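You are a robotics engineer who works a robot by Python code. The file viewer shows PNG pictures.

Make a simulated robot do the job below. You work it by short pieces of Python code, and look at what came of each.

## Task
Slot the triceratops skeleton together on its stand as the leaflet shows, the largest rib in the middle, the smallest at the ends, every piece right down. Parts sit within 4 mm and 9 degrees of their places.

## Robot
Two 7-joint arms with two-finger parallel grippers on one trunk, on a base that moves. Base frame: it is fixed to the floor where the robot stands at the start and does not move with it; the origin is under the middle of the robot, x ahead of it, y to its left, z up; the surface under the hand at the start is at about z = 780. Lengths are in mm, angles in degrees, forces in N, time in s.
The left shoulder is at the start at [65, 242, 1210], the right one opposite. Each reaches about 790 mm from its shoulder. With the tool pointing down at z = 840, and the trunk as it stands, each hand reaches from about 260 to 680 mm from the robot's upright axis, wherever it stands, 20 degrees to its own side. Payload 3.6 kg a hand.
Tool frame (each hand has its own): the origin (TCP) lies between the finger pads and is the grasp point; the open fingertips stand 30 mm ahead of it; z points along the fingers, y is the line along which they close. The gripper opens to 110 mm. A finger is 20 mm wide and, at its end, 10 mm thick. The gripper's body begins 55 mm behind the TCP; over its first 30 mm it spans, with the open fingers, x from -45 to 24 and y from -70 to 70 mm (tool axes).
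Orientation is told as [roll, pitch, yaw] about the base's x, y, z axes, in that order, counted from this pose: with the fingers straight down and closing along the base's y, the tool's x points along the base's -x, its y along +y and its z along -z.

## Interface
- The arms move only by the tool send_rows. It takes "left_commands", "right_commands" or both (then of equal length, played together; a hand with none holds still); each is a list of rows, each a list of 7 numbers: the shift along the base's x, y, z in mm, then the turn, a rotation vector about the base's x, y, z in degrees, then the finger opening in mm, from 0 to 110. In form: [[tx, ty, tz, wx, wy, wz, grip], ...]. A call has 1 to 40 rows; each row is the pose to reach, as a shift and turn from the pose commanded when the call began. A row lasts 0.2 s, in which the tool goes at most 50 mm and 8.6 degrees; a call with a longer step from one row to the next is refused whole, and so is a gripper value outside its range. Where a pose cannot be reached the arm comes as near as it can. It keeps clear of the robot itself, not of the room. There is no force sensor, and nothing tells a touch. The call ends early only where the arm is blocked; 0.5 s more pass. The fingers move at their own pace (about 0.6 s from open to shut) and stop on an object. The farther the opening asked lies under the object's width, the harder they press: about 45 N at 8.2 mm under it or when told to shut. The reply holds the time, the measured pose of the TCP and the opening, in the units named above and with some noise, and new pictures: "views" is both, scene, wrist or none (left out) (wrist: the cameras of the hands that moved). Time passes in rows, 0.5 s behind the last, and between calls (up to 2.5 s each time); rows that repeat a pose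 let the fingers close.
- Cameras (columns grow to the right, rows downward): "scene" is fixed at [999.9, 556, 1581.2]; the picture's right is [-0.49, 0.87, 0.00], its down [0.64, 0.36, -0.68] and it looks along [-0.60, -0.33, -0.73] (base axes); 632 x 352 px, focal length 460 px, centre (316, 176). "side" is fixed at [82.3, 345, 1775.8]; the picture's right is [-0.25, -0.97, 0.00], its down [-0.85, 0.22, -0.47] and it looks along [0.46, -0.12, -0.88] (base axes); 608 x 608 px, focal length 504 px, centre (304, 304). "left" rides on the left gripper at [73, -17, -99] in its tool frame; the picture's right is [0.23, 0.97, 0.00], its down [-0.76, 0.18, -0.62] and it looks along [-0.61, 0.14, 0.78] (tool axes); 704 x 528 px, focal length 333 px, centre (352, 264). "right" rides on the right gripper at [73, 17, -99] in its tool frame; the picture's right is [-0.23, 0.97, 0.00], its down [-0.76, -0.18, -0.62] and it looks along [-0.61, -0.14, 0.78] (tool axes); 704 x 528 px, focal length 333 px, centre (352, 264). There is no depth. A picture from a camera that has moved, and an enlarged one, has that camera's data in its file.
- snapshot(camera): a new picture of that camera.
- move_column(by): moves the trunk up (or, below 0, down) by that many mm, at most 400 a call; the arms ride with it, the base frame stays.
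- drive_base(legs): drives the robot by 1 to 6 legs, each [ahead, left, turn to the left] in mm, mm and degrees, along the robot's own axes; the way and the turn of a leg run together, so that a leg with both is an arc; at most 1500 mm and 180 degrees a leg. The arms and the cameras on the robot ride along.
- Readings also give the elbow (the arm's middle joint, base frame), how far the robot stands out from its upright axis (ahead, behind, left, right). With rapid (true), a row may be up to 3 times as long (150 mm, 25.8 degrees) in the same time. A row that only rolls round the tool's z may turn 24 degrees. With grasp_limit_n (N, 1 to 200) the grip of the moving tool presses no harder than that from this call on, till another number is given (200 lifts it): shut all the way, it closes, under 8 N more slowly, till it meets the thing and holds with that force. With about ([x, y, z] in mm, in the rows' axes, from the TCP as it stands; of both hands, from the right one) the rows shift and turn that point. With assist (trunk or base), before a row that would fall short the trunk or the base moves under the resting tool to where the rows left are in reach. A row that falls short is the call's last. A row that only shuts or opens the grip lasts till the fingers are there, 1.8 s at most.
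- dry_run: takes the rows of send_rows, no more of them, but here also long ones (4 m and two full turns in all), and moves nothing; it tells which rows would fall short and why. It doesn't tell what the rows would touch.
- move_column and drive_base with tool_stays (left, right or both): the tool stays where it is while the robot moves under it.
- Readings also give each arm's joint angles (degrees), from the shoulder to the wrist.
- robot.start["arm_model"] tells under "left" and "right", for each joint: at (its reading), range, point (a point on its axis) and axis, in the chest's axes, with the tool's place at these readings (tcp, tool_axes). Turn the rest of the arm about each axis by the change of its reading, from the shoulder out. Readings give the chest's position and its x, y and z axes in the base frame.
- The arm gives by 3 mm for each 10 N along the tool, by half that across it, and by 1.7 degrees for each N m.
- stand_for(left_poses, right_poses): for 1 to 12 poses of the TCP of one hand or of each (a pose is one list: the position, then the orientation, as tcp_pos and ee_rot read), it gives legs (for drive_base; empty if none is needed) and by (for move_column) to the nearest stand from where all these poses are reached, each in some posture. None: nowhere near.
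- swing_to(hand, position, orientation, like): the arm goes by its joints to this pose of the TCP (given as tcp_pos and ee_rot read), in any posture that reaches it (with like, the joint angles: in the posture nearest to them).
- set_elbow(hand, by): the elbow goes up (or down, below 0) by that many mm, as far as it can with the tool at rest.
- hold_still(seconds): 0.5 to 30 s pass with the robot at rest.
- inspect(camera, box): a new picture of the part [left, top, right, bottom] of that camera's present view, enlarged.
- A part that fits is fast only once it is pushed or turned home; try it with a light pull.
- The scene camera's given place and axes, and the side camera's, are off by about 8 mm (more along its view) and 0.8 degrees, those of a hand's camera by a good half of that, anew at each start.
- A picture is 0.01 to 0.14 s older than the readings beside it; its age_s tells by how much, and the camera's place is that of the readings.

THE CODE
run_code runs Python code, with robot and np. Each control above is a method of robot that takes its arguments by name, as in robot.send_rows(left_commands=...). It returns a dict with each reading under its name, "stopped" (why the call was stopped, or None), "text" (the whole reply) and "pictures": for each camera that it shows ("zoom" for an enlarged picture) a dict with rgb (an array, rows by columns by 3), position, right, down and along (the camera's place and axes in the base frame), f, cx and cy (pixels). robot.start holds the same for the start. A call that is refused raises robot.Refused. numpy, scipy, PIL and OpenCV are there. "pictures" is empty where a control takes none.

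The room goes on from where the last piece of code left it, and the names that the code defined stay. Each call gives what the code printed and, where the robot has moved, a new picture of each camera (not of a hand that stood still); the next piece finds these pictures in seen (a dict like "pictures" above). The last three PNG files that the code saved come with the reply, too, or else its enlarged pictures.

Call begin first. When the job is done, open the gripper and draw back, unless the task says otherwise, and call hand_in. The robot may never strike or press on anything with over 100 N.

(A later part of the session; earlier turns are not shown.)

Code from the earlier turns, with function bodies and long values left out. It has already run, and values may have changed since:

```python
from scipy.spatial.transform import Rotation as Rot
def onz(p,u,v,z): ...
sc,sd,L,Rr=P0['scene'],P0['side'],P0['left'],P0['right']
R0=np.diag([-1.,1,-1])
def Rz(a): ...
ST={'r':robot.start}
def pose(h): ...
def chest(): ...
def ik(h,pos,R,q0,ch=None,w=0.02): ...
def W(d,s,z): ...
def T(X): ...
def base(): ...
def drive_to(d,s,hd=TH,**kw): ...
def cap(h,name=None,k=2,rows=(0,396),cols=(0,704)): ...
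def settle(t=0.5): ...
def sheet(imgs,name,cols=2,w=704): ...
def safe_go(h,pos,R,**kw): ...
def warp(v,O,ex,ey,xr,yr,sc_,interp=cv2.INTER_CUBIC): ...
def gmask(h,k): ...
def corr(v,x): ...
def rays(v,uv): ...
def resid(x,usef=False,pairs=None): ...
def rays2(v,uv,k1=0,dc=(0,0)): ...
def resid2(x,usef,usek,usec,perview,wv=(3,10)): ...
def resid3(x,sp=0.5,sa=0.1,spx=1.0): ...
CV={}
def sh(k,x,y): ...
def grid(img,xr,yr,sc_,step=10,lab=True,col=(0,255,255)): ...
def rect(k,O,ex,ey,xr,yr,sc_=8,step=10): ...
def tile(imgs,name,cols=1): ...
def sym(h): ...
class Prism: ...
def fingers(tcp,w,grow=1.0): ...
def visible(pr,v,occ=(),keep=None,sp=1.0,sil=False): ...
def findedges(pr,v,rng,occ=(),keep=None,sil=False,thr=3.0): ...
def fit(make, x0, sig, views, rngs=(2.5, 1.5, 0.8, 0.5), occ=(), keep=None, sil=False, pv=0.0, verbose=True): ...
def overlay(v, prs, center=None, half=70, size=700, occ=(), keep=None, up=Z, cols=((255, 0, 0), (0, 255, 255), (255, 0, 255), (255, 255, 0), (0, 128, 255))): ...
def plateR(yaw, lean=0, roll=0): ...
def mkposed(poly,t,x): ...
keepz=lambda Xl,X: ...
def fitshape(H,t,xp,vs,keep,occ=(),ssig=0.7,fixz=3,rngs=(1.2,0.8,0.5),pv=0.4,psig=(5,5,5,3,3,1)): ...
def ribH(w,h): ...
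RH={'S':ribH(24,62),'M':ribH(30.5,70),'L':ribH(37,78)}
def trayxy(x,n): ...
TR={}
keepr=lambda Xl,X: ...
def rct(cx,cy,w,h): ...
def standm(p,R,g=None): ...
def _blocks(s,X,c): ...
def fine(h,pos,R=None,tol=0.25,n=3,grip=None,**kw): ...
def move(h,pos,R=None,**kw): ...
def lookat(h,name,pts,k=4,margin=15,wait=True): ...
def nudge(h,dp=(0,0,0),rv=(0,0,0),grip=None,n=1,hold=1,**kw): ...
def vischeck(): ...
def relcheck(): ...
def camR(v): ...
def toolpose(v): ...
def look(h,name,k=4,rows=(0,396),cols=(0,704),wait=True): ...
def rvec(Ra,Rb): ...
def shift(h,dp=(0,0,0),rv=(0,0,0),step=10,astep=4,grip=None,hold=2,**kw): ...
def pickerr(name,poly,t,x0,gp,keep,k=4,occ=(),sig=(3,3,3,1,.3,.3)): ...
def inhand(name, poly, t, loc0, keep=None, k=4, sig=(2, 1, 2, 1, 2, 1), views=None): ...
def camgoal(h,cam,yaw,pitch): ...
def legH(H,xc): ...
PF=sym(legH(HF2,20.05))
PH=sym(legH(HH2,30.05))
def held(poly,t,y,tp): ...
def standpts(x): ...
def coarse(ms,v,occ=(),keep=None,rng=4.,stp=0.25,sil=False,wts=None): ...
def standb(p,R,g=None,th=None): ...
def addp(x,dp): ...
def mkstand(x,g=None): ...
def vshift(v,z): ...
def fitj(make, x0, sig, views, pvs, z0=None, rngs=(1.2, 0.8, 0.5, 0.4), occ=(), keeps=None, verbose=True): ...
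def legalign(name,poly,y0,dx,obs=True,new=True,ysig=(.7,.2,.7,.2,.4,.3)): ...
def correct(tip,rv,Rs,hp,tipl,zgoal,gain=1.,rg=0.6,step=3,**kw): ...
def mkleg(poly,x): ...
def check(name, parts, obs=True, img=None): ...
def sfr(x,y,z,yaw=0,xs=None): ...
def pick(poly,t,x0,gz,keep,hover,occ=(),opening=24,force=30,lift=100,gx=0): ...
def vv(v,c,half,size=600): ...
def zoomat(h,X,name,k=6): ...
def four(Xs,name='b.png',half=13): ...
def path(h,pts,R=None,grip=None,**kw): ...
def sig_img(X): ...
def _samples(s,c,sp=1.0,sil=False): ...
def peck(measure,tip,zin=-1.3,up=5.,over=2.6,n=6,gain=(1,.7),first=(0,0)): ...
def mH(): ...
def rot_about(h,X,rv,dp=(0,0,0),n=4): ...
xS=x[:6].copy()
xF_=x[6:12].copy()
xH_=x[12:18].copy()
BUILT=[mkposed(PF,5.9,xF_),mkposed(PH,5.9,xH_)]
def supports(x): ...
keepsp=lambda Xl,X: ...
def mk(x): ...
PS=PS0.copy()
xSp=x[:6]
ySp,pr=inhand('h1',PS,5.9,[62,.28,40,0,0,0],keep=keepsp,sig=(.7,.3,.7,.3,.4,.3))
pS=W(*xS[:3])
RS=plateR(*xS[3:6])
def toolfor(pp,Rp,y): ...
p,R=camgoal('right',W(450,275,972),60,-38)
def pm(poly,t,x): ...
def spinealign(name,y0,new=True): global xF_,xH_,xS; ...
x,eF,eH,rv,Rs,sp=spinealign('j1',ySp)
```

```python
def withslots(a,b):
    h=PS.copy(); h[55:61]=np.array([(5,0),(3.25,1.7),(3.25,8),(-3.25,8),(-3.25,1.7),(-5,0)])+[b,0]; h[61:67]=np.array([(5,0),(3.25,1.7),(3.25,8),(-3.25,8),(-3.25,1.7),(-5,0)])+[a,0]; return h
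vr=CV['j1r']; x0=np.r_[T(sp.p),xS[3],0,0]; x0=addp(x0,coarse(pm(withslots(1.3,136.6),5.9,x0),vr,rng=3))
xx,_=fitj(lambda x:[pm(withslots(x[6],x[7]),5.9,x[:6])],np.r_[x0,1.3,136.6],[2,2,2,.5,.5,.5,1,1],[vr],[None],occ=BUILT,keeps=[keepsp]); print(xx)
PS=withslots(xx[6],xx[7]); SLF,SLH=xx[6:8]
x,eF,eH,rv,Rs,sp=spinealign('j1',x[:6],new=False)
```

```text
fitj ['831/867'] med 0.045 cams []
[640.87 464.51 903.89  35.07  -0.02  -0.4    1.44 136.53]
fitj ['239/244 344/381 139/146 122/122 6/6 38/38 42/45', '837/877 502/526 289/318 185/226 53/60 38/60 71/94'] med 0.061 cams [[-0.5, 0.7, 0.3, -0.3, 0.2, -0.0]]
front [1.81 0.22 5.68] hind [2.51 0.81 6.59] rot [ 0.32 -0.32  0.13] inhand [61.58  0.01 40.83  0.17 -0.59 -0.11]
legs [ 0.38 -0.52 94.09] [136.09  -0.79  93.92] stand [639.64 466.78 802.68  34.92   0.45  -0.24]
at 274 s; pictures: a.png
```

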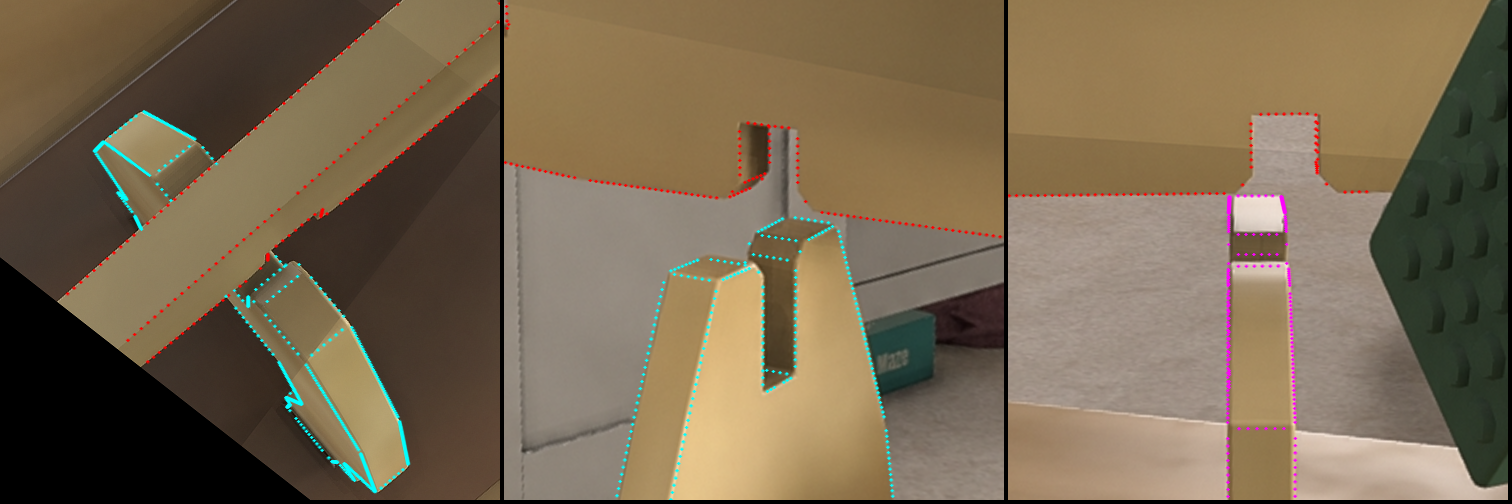

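```python
def spcorr(zgoal):
    ex_=(eF[0]+SLF+eH[0]+SLH-136.4)/2; ey_=(eF[1]+eH[1])/2; ez=(eF[2]+eH[2])/2
    r=-np.array([rv[0]*.5,np.degrees((eF[2]-eH[2])/136)*.8,np.degrees((eH[1]-eF[1])/136)*.7]); print('err',ex_,ey_,ez,r)
    rot_about('left',sp.w([68,0,0]),RS@r,RS@[-ex_,-ey_,zgoal-ez],n=3)
spcorr(2)
x,eF,eH,rv,Rs,sp=spinealign('j1',ySp)
```

```text
err 2.9420691778694703 0.5135971041665155 6.134723425728971 [-0.16  0.31 -0.17]
path None got [-2.6  1.  -4.3] now [655.88 406.69 939.7 ] [0.0, 0.0, -55.0] 5.2
fitj ['240/244 347/384 134/143 124/124 9/10 38/38 31/32', '839/889 484/510 270/315 184/226 53/60 40/60 70/94'] med 0.061 cams [[0.5, 1.8, 0.2, -0.3, 0.2, -0.0]]
front [-0.71 -0.49  1.88] hind [-0.03  0.05  2.9 ] rot [ 0.37 -0.36  0.11] inhand [61.61  0.01 40.73  0.13 -0.59 -0.08]
legs [ 0.33 -0.58 94.12] [136.05  -0.85  93.95] stand [641.05 467.4  802.56  34.96   0.42  -0.22]
at 276 s; pictures: scene, left, side, a.png
```

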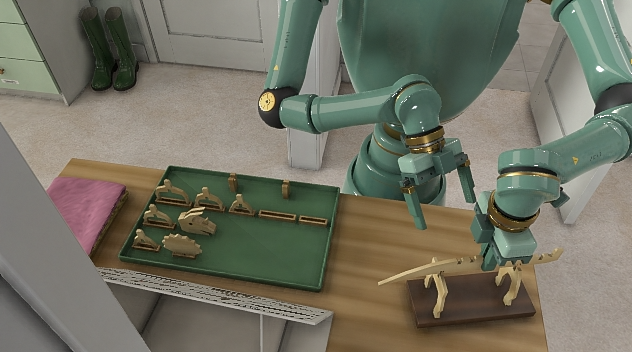

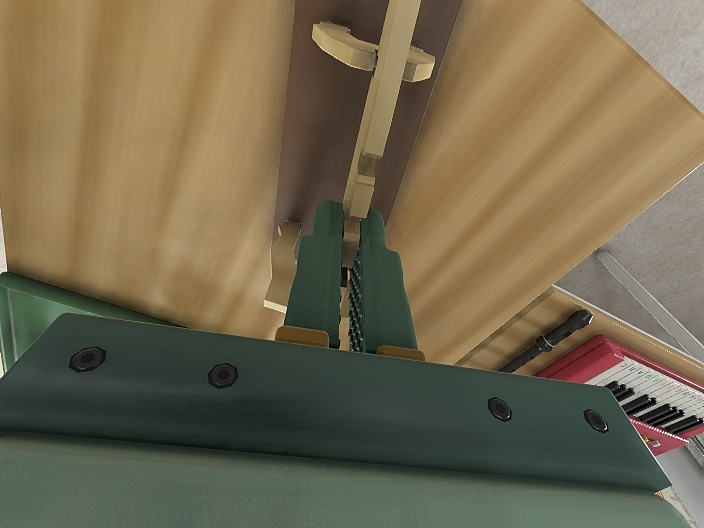

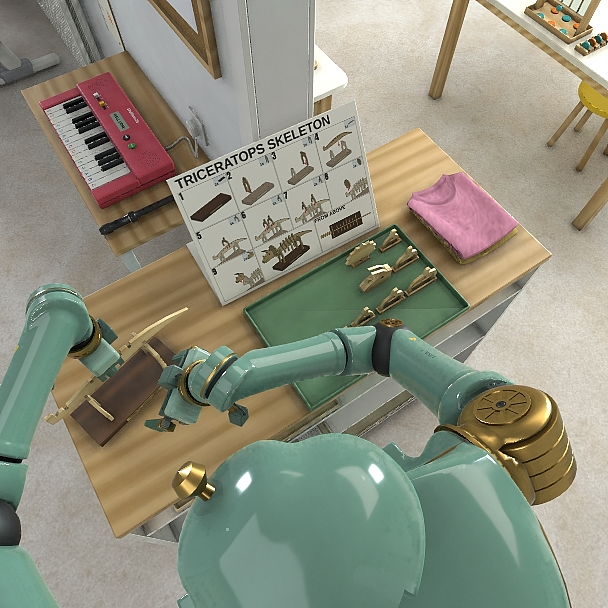

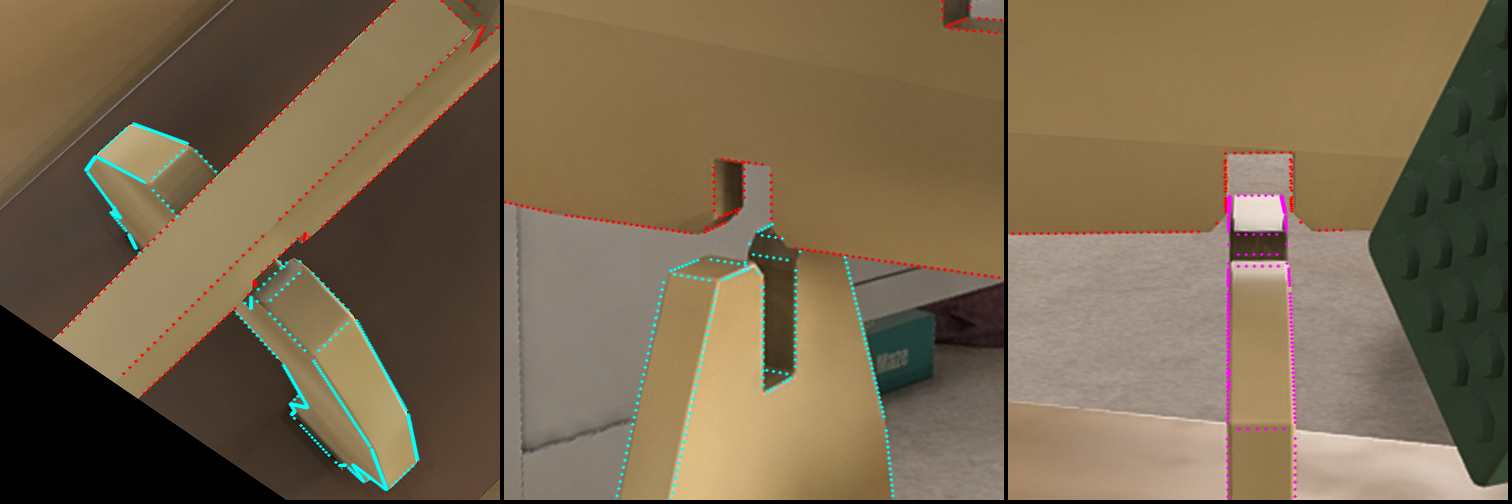

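```python
path('left',[(-.3*min(1,k/2),.2*min(1,k/2),-12.5*k/8,0,.25*min(1,k/2),0) for k in (1,2,3,4,5,6,7,8,8)],RS)
x,eF,eH,rv,Rs,sp=spinealign('j1',ySp)
```

```text
path None got [ -0.57   0.76 -11.9 ] now [656.46 407.44 927.9 ] [0.0, 0.6, -55.5] 5.2
fitj ['240/244 359/386 124/134 124/124 12/12 38/38 4/5', '798/847 434/472 447/475 182/226 53/61 40/61 0/57'] med 0.051 cams [[-0.3, 1.6, -0.8, -0.2, 0.2, -0.1]]
front [ -1.31   0.34 -10.55] hind [ -0.54   0.15 -11.4 ] rot [ 0.26  0.12 -0.42] inhand [61.65  0.04 40.82  0.11 -0.4  -0.06]
legs [ 0.09  0.35 93.99] [135.72  -0.47  94.55] stand [640.16 467.15 802.62  34.94   0.42  -0.08]
at 278 s; pictures: scene, left, side, a.png
```

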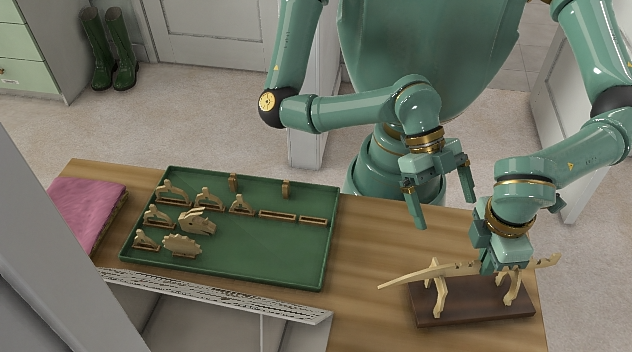

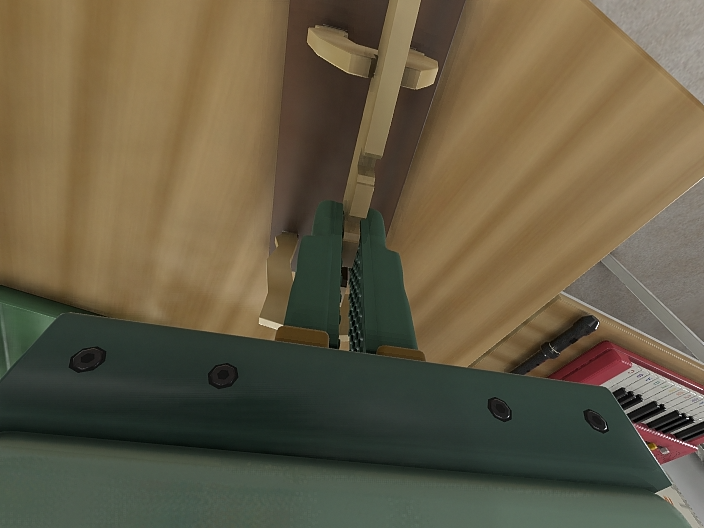

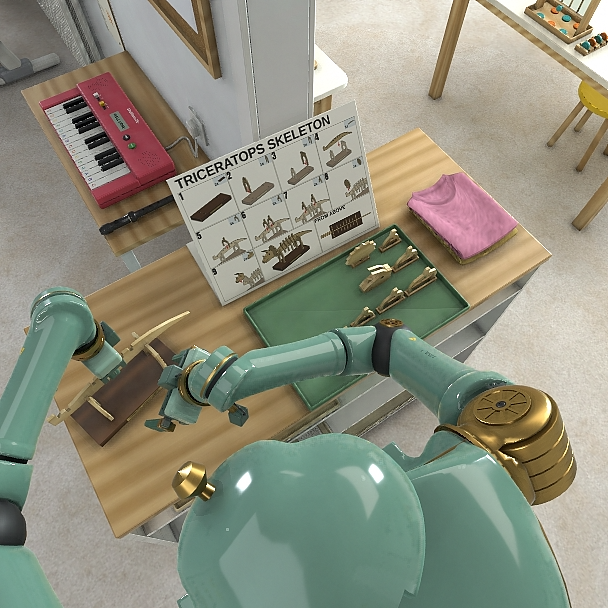

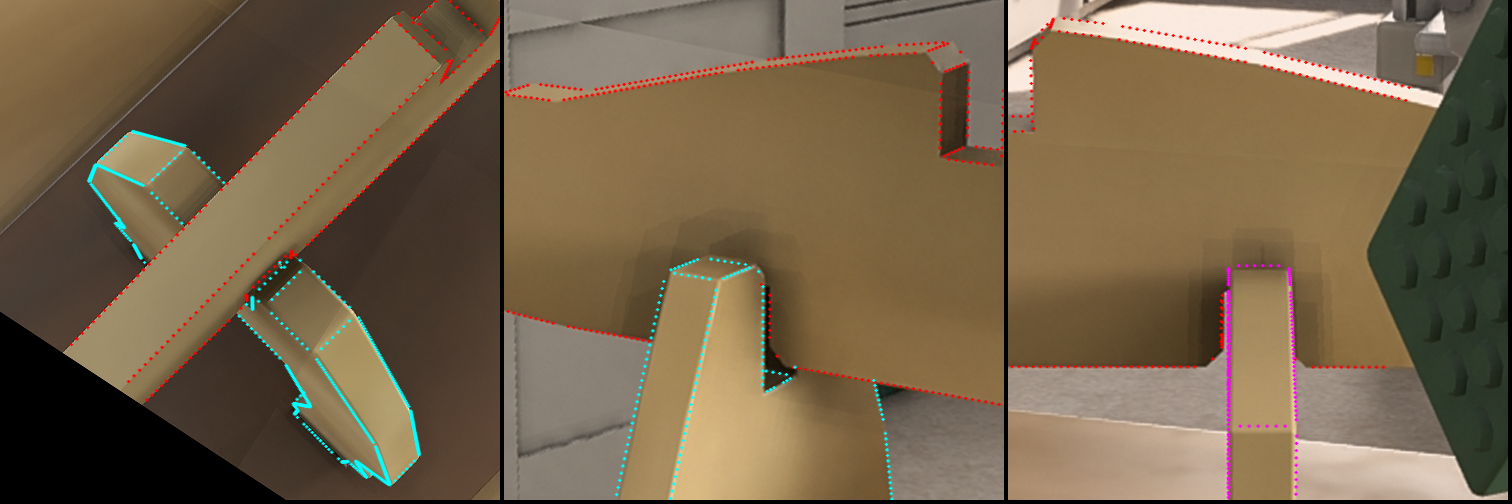

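```python
path('left',[(0,0,-14.5*k/10,0,0,.25*min(1,k/2)) for k in (1,2,3,4,5,6,7,8,9,10,10)],RS)
x,eF,eH,rv,Rs,sp=spinealign('j1',ySp)
```

```text
path None got [  0.76   0.57 -12.  ] now [657.17 406.76 915.9 ] [0.0, 0.4, -55.3] 5.2
fitj ['228/233 373/411 102/119 125/125 19/21 40/40 32/34', '827/854 431/451 218/235 174/227 52/62 41/60 3/33 72/94'] med 0.066 cams [[0.3, 0.5, -0.0, -0.3, 0.2, -0.1]]
front [ -1.41   0.12 -21.27] hind [ -0.75   0.32 -21.75] rot [ 0.25  0.09 -0.02] inhand [61.59  0.01 40.73  0.12 -0.56 -0.07]
legs [ 0.95 -0.27 93.9 ] [136.69  -0.51  94.16] stand [640.27 465.96 802.21  34.99   0.48  -0.24]
at 281 s; pictures: scene, left, side, a.png
```

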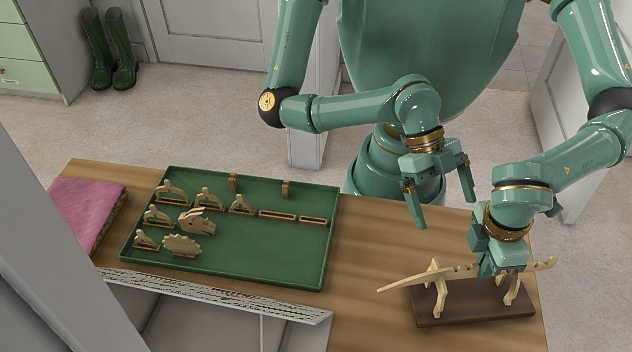

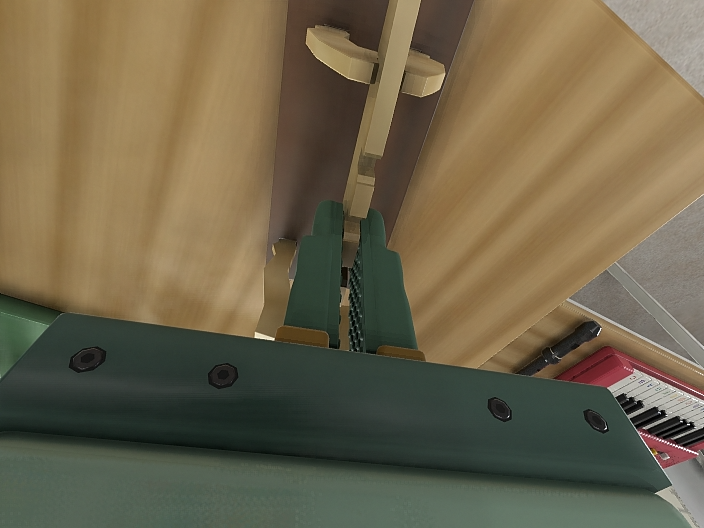

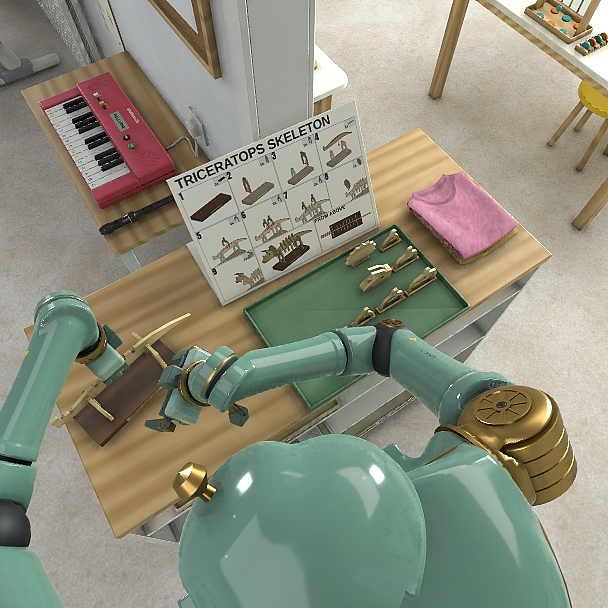

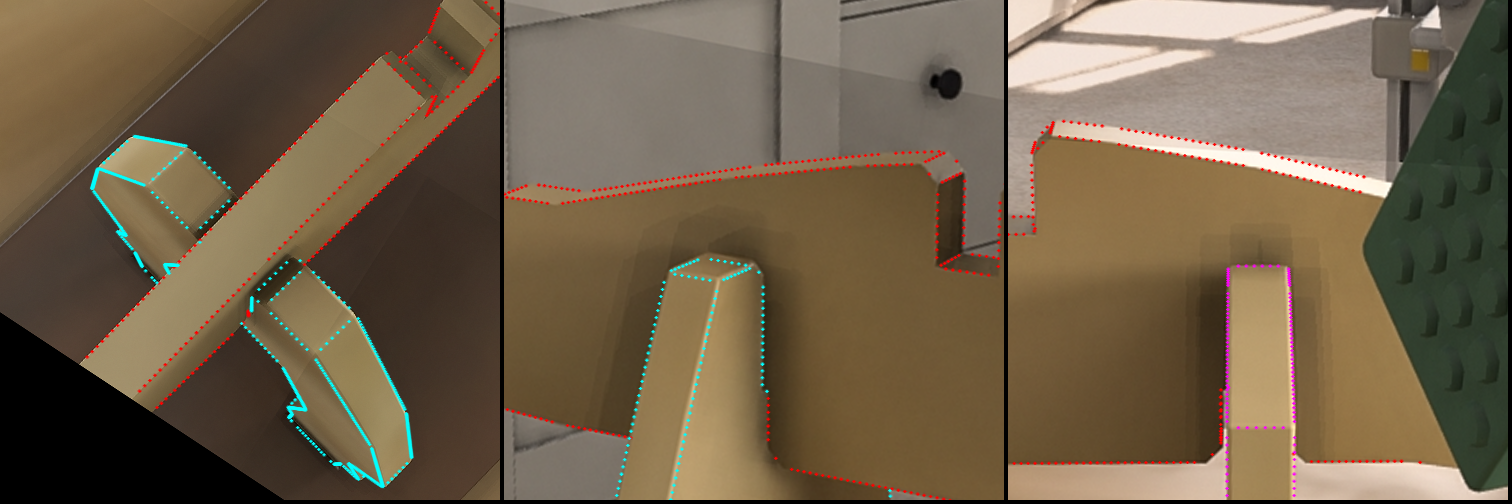

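```python
shift('left',[0,0,2.5],step=1.5)
shift('left',grip=12,hold=3); shift('left',grip=30,hold=2)
shift('left',[0,0,55],step=10)
move('left',pS+RS@[55,0,190],[0,0,-20])
x=check('k3',[(PF,5.9,sfr(.5,0,94.1,90)),(PH,5.9,sfr(136.3,0,94.1,90)),(PS,5.9,sfr(-0.6,0,72.5))],img=(130,90))
```

```text
left cmd [0.  0.  2.5] got [-0.24  0.51  0.1 ] now [656.93 407.27 916.  ] [-0.1, 0.4, -55.0] w 5.2
left cmd [0. 0. 0.] got [ 0.71 -0.68  0.5 ] now [657.65 406.6  916.5 ] [-0.1, 0.4, -55.0] w 11.6
left cmd [0. 0. 0.] got [ 0.13  0.06 -0.1 ] now [657.77 406.66 916.4 ] [-0.1, 0.4, -55.0] w 29.5
left cmd [ 0.  0. 55.] got [-0.92  1.6  54.7 ] now [656.85 408.25 971.1 ] [-0.1, 0.4, -55.0] w 29.5
left [480.4 609.4 992.1] [ -0.2   0.1 -20.2] w 29.5 err [ 0.94  0.8  -0.47] [-0.15  0.16 -0.2 ] q [83.4, 23.1, -73.1, 77.9, 117.2, -121.8, 53.7]
fitj ['79/93 25/39 20/51 205/226 280/282 605/632', '178/227 5/8 3/8 38/38 68/94 419/456 225/236 931/985'] med 0.069 cams [[-0.6, -0.8, -2.2, 0.2, -0.4, 0.1], [-0.3, 0.6, -0.9, -0.1, -0.1, -0.2]]
stand [641.21 466.82 802.75  35.04   0.02  -0.  ]
  part at [ 0.69 -0.7  94.53] rot [ 0.02 -0.06  0.02]
  part at [136.15  -0.68  94.79] rot [ 0.53 -0.19 -0.18]
  part at [-0.75 -0.36 72.78] rot [ 0.4  -0.11 -0.03]
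at 288 s; pictures: scene, left, side, a.png
```

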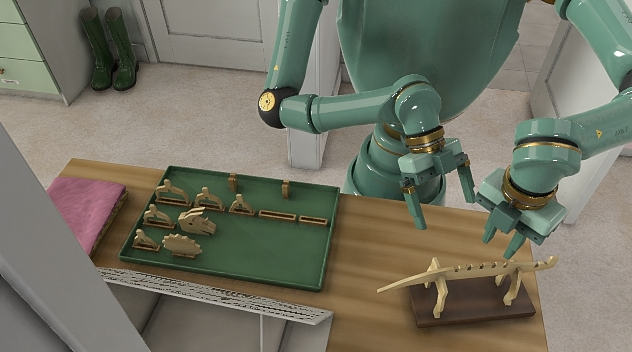

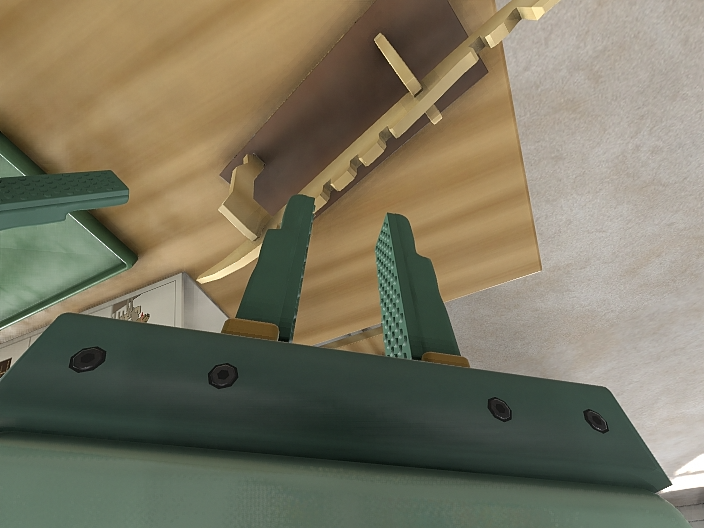

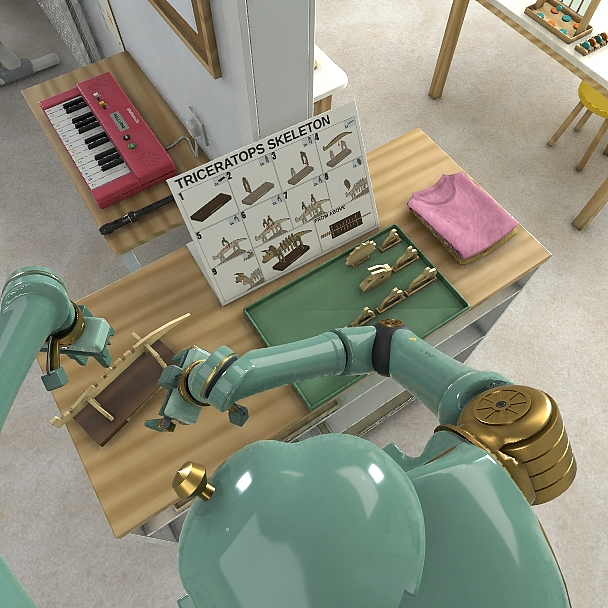

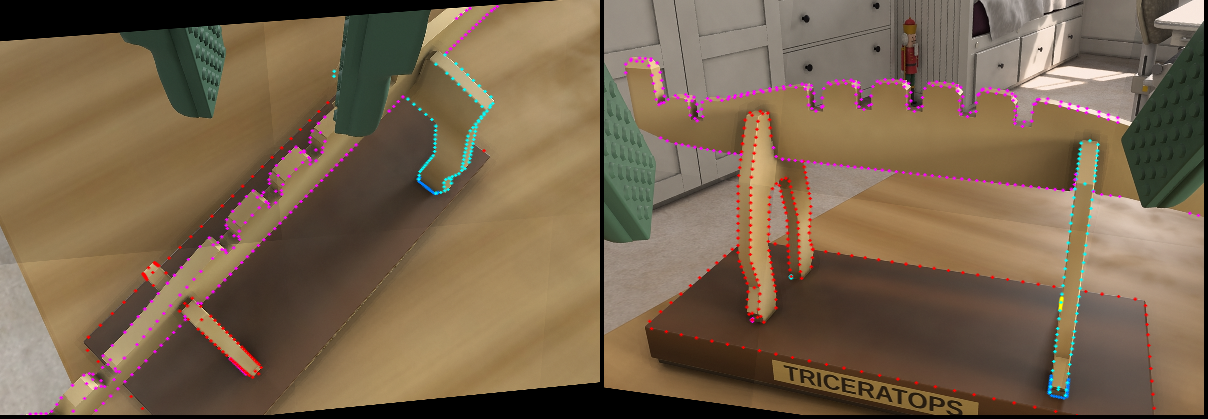

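```python
xS=np.r_[x[:4],0,0]; xF_,xH_,xSp_=x[6:12].copy(),x[12:18].copy(),x[18:24].copy()
print('stool',T(onz(sd,595,92,450)),'table leg',T(onz(sd,580,228,0)))
RIB={k:sym(RH[k]) for k in RH}
def goback():
    move('right',W(470,180,1050),[0,-15,65],quiet=True); move('right',W(480,-60,1060),[0,0,60],quiet=True)
    p=T(pose('left')[0]); move('left',W(p[0],p[1],1030),quiet=True); move('left',W(570,430,1030),[0,0,-71.3],grip=30,quiet=True)
    drive_to(100,-230)
def tostand():
    move('left',W(570,-80,1030),quiet=True); drive_to(100,280)
goback()
def pickrib(n):
    poly=RIB[n[0]]
    move('left',W(*TR[n][:2],1000),quiet=True)
    pick(poly,5.9,TR[n],19.5,keepr,32,lift=100,opening=22)
    y,pr=inhand('h1',poly,5.9,[0,.2,19.5,0,0,0],sig=(.7,.3,.7,.5,1,.5))
    tile([overlay('h1',pr,half=45,size=500)],'a.png'); return y
yR=pickrib('L')
```

```text
stool [  930.25 -1544.42   450.  ] table leg [  628.68 -1437.52     0.  ]
base [ 101.52 -238.47    0.  ] 19.8 None L [ 569.62  -83.75 1030.  ] [0.3, 0.0, -71.0] R [ 477.33 -575.34 1059.4 ]
fit n ['331/347'] med 0.07 
part [ 516.08 -232.89  860.17   18.73    0.1     0.16] need [  0.44  -0.85 -31.48] [-0.06 -0.05  0.06]
left cmd [  0.44  -0.85 -24.48] got [  0.55  -1.15 -23.9 ] now [ 516.89 -235.34  887.7 ] [0.0, 0.2, -71.4] w 22.5
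fit n ['315/345'] med 0.06 
part [ 516.72 -233.37  860.43   18.78    0.07    0.2 ] need [-0.65  0.12 -6.69] [0.1  0.01 0.13]
left cmd [-0.65  0.12 -6.69] got [-1.03  1.   -6.2 ] now [ 515.83 -234.43  881.6 ] [-0.1, 0.2, -71.4] w 13.7
left cmd [0. 0. 0.] got [-0.13 -0.38  0.1 ] now [ 515.7  -234.81  881.7 ] [-0.1, 0.2, -71.4] w 4.7
left cmd [ 0.  0. 25.] got [ 1.25 -0.97 25.1 ] now [ 516.94 -235.78  906.8 ] [-0.1, 0.2, -71.4] w 4.7
left cmd [ 0.  0. 75.] got [ 0.64  0.3  73.6 ] now [ 517.58 -235.48  980.4 ] [-0.1, 0.2, -71.4] w 4.7
fit n ['200/221'] med 0.037 
in hand [ 0.02  0.09 19.47  0.16 -0.34 -0.29] [0.4  0.13 0.59 0.17 0.34 0.29]
at 309 s; pictures: scene, right, left, side, a.png
```

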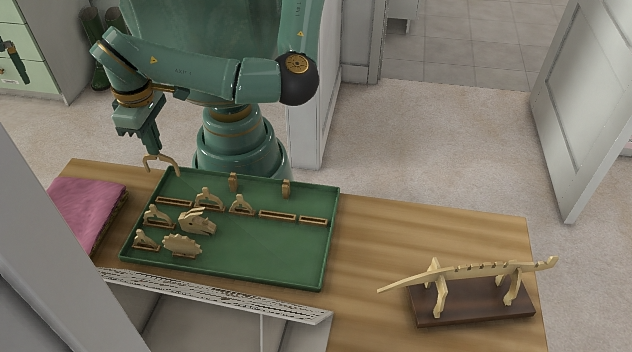

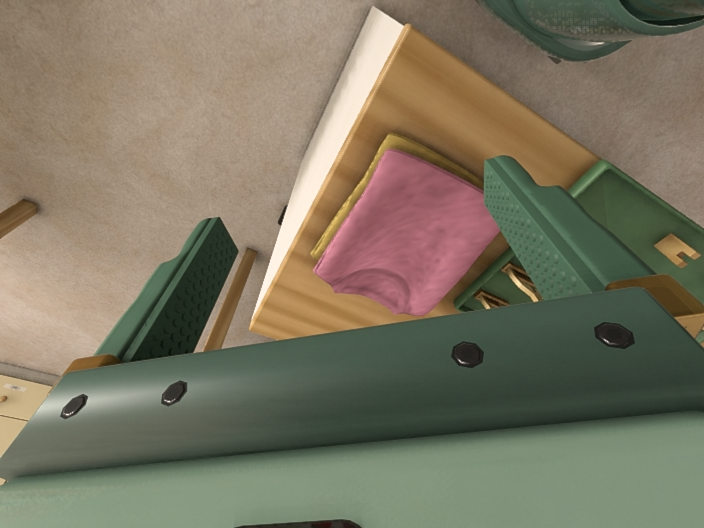

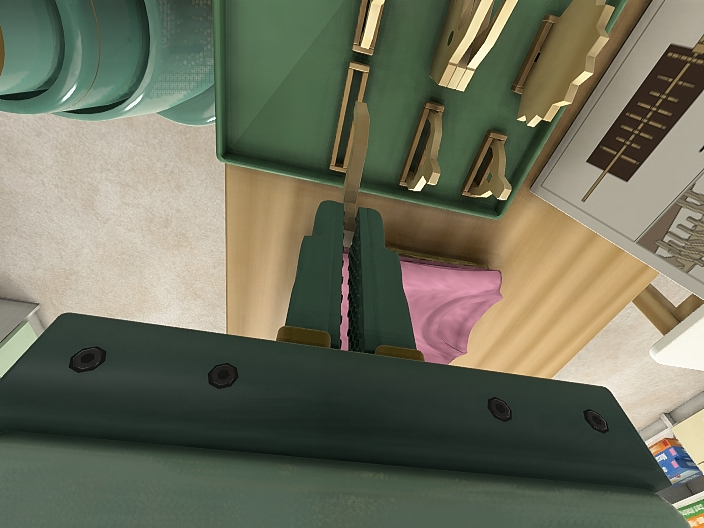

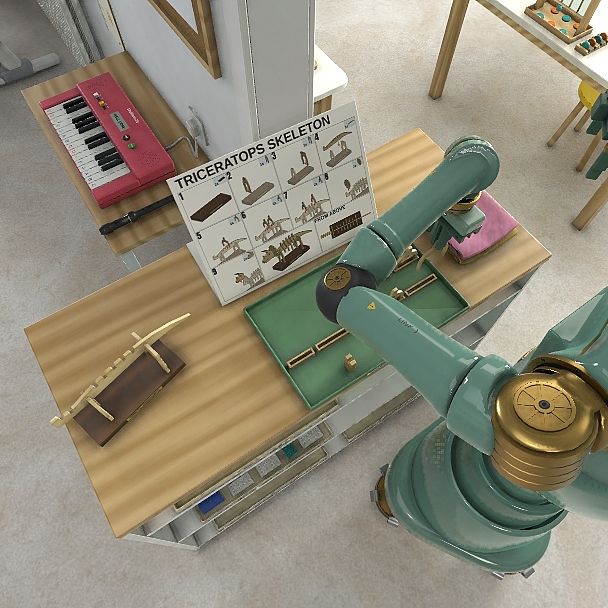

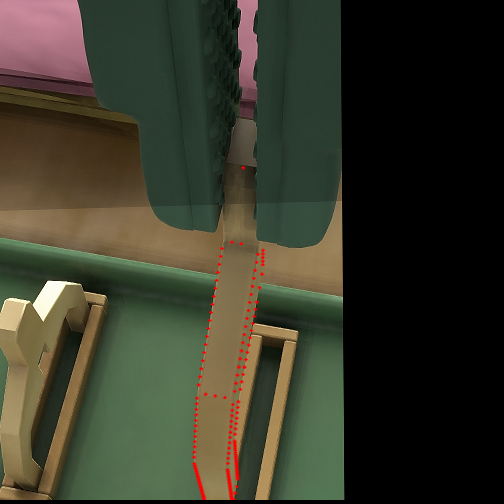

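```python
SLOT={1:(26.3,23.3),2:(47.65,25.75),3:(69.0,26.7),4:(90.4,26.25),5:(111.75,24.35),'F':(-32.35,13.9)}
ONSP=[]   # parts on the spine: (poly,t,local position,local R,name)
def onspine(sp): return [Prism(a,t,sp.w(p),sp.R@R) for a,t,p,R,_ in ONSP]
def legsof(sp): return [Prism(PF,5.9,sp.w([1.44,0,21.6]),sp.R@Rz(90)),Prism(PH,5.9,sp.w([136.6,0,21.6]),sp.R@Rz(90))]
def partalign(name,poly,y0,seat,ref,new=True,t=5.9,ysig=(.5,.15,.5,.3,.6,.4),Rl=None,half=35):
    # seat: the part's origin in the spine frame when home; ref: point of the part to report
    global xSp_
    Rl=Rz(90) if Rl is None else Rl
    sp0=pm(PS,5.9,xSp_); pts=np.r_[sp0.w([[-70,0,-10],[-70,0,45],[150,0,-10],[150,0,45]]),Prism(poly,t,*[f for f in (held(poly,t,y0,pose('left')).p,sp0.R@Rl)]).w(Prism(poly,t,np.zeros(3),np.eye(3)).verts())]
    v=lookat('left',name,pts) if new else CV[name]; tp=toolpose(v)
    vr=lookat('right',name+'r',pts,wait=False) if new else CV[name+'r']; vr['occ']=fingers(tp,6)
    def mk(x):
        sp=pm(PS,5.9,x[6:12]); return [held(poly,t,x[:6],tp),sp]
    x0=np.r_[y0,xSp_]; ms=mk(x0); oc=lambda sp:legsof(sp)+onspine(sp)
    s1=coarse(ms[1],v,occ=ms[:1]+oc(ms[1]),rng=3.5,keep=keepsp); x1=np.r_[y0,addp(xSp_,s1)]; ms=mk(x1)
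    s2=coarse(ms,vr,occ=oc(ms[1]),rng=4,keep=keepsp)
    x,vs=fitj(mk,x1,np.r_[ysig,1.5,1.5,1.5,.5,.4,.2],[v,vr],[None,(1.5,.25)],z0=np.r_[x1,np.zeros(6),-s2,0,0,0],rngs=(2,1.2,.8,.5,.4),keeps=[None,keepsp],occ=oc(ms[1]))
    hp,sp=mk(x); e=sp.l(hp.w(ref))-(np.array(seat)+Rl@np.array(ref,float)); rv=sp.R.T@rvec(hp.R,sp.R@Rl)
    print('err',e,'rot',rv,'inhand',x[:6],'spine',x[6:])
    c=sp.w(np.array(seat)+Rl@np.array(ref,float)+[0,0,8])
    tile([overlay(v_,[hp,sp],c,(half,half),550,keep=keepsp,occ=oc(sp)) for v_ in vs],'a.png',2)
    return x,e,rv,sp,hp
def overslot(y,seat,up,Rl=None,cam=((505,205,975),84,-38),high=1050):
    Rl=Rz(90) if Rl is None else Rl
    sp=pm(PS,5.9,xSp_); p,R=toolfor(sp.w(seat),plateR(xSp_[3])@Rl,y)
    move('left',W(570,430,high),R,quiet=True); move('left',np.r_[p[:2],high],R,quiet=True)
    pc,Rc=camgoal('right',W(*cam[0]),cam[1],cam[2]); move('right',W(490,150,1040),[0,-15,70],quiet=True); move('right',pc,Rc,quiet=True)
    move('left',p+[0,0,up+25],R,step=20,quiet=True); move('left',p+[0,0,up],R,step=8)
def ribseat(k): return np.array([SLOT[k][0],0,SLOT[k][1]+25.3])
tostand()
overslot(yR,ribseat(3),30)
x,e,rv,sp,hp=partalign('r1',RIB['L'],yR,ribseat(3),[0,0,-35.2])
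```

```text
base [ 97.69 285.15   0.  ] 20.0 None L [ 565.98  440.12 1029.8 ] [-0.2, 0.2, -71.4] R [ 475.05  -53.02 1059.5 ]
left [487.2 600.  976.1] [-0.1  0.4 34.5] w 4.7 err [-0.15  2.16 -1.03] [-0.25 -0.09 -0.22] q [89.9, 20.5, -86.3, 73.6, 118.2, -108.5, 102.3]
fitj ['175/221 799/834', '314/366 637/659'] med 0.041 cams [[0.3, 2.0, 0.0, 0.0, 0.0, -0.1]]
err [-1.32  0.97 29.52] rot [ 0.09 -0.3   0.16] inhand [ 0.27  0.18 19.03  0.32 -0.41 -0.47] spine [640.97 467.6  876.94  34.95  -0.06   0.02]
at 325 s; pictures: scene, right, left, side, a.png
```

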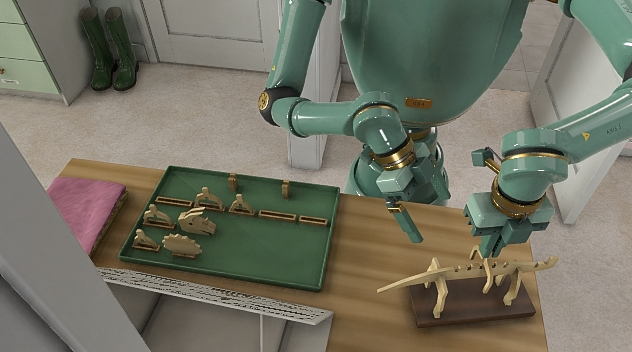

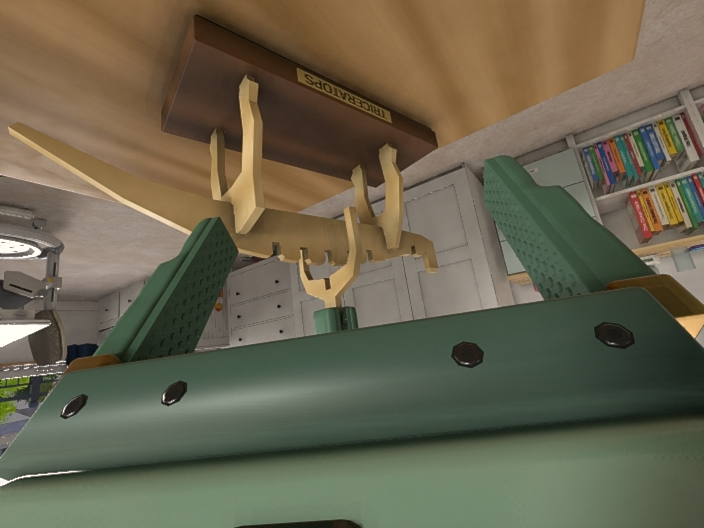

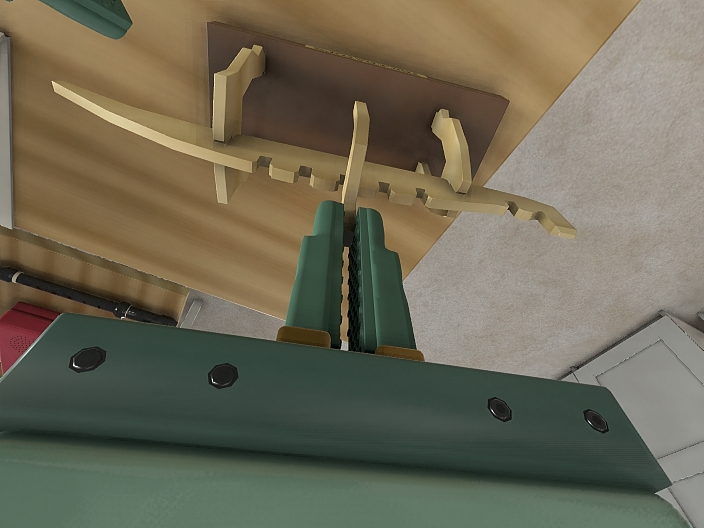

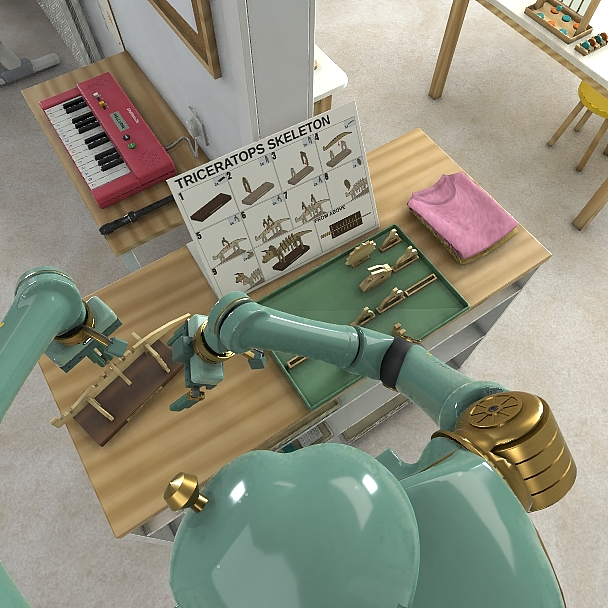

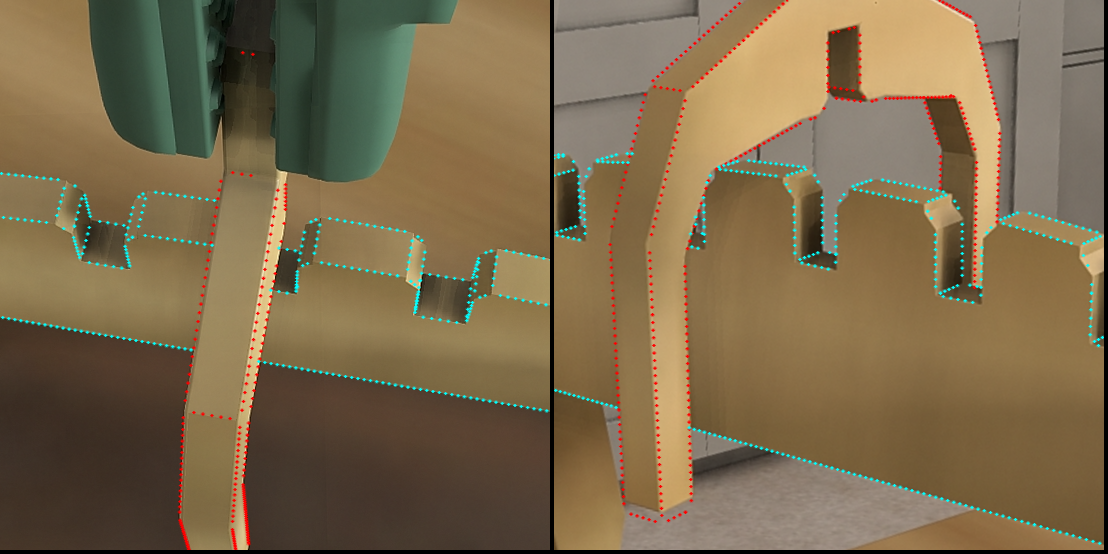

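```python
def pcorr(e,rv,sp,hp,ref,zgoal,g=(1,1),rg=.5,n=None):
    r=-np.array(rv)*rg*(np.abs(rv)>0.35); dp=np.array([-e[0]*g[0],-e[1]*g[1],zgoal-e[2]])
    n=n or max(2,int(np.ceil(abs(dp[2])/1.5))); arm=hp.w(ref)-pose('left')[0]; rows=[]
    for k in list(range(1,n+1))+[n]:
        a=min(1,k/2); rr=sp.R@r*a; rows.append(np.r_[sp.R@[dp[0]*a,dp[1]*a,dp[2]*k/n]+arm-Rot.from_rotvec(rr,degrees=True).apply(arm),rr])
    path('left',rows)
def stage(poly,y,seat,ref,st,zgoal,tolx=0.9,toly=0.9,g=(1,1),tries=3,**kw):
    for i in range(tries):
        pcorr(*st[1:],ref,zgoal,g); st=partalign('r1',poly,y,seat,ref,**kw)
        if abs(st[1][0])<tolx and abs(st[1][1])<toly and abs(st[1][2]-zgoal)<1.6: return st
    raise RuntimeError('not aligned')
ref=[0,0,-35.2]; yR=x[:6].copy()
st=stage(RIB['L'],yR,ribseat(3),ref,(x,e,rv,sp,hp),23)
st=stage(RIB['L'],yR,ribseat(3),ref,st,12.5,g=(.6,1))
```

```text
path None got [-0.1 -1.6 -4.7] now [658.85 401.61 971.9 ] [0.0, 0.3, 34.7] 4.7
fitj ['181/221 781/811', '295/345 599/626'] med 0.037 cams [[0.3, 0.8, 0.4, 0.0, -0.0, 0.1]]
err [-0.25 -0.04 22.92] rot [ 0.13 -0.34  0.2 ] inhand [ 0.35  0.23 19.    0.37 -0.45 -0.5 ] spine [640.08 466.61 877.3   35.05  -0.08  -0.04]
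path None got [  0.5  -0.5 -11.7] now [659.18 400.75 960.2 ] [0.6, 0.2, 34.7] 4.7
fitj ['181/221 745/773', '240/285 606/629'] med 0.036 cams [[-0.2, 1.6, -0.6, 0.0, 0.0, -0.0]]
err [-0.31 -0.47 12.46] rot [0.08 0.1  0.22] inhand [ 0.36  0.23 18.99  0.41 -0.41 -0.47] spine [640.16 467.58 876.3   34.98   0.01   0.03]
at 330 s; pictures: scene, left, side, a.png
```

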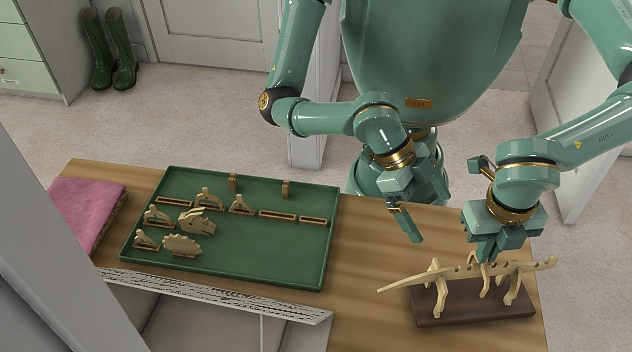

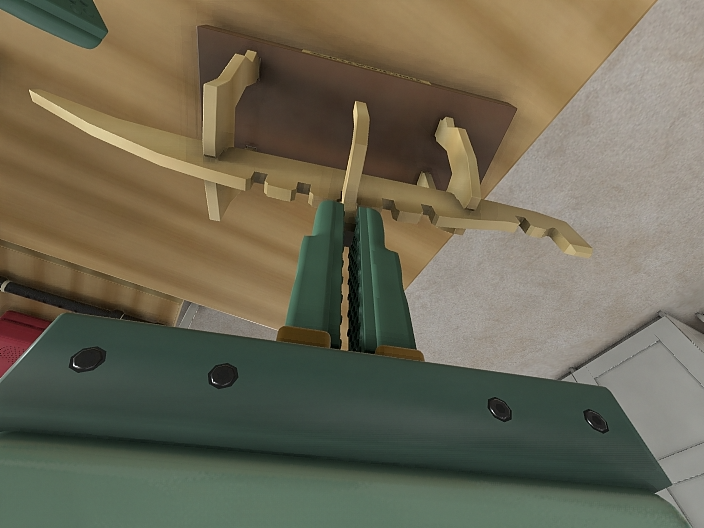

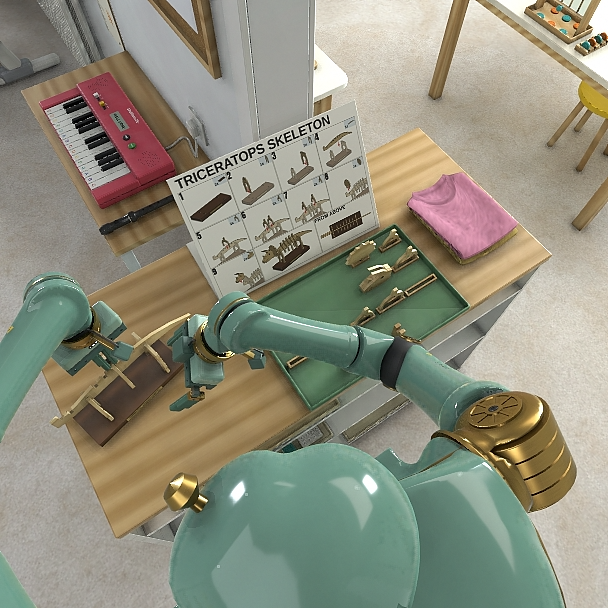

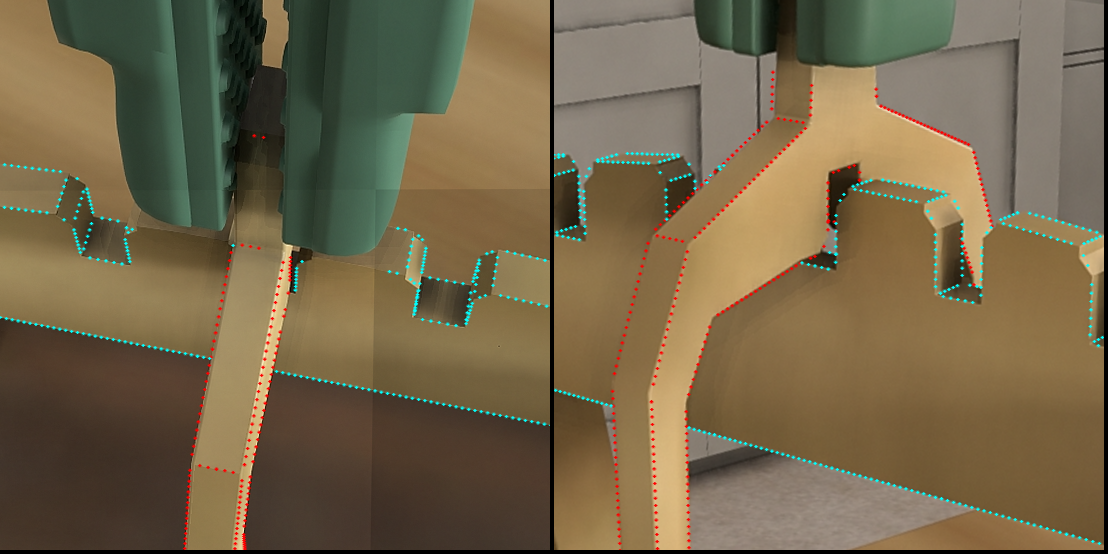

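```python
pcorr(*st[1:],ref,-2.0,g=(.5,.8)); st=partalign('r1',RIB['L'],yR,ribseat(3),ref)
```

```text
path None got [ -0.2  -1.1 -12.7] now [658.66 399.87 947.5 ] [0.6, 0.1, 34.7] 4.7
fitj ['175/221 744/758', '181/268 612/639'] med 0.034 cams [[0.6, 1.9, -0.6, 0.0, -0.1, -0.1]]
err [ 0.06 -0.07  0.11] rot [0.4  0.2  0.38] inhand [ 0.51  0.16 18.77  0.25 -0.62 -0.59] spine [641.65 466.74 876.21  34.89  -0.02  -0.04]
at 332 s; pictures: scene, left, side, a.png
```

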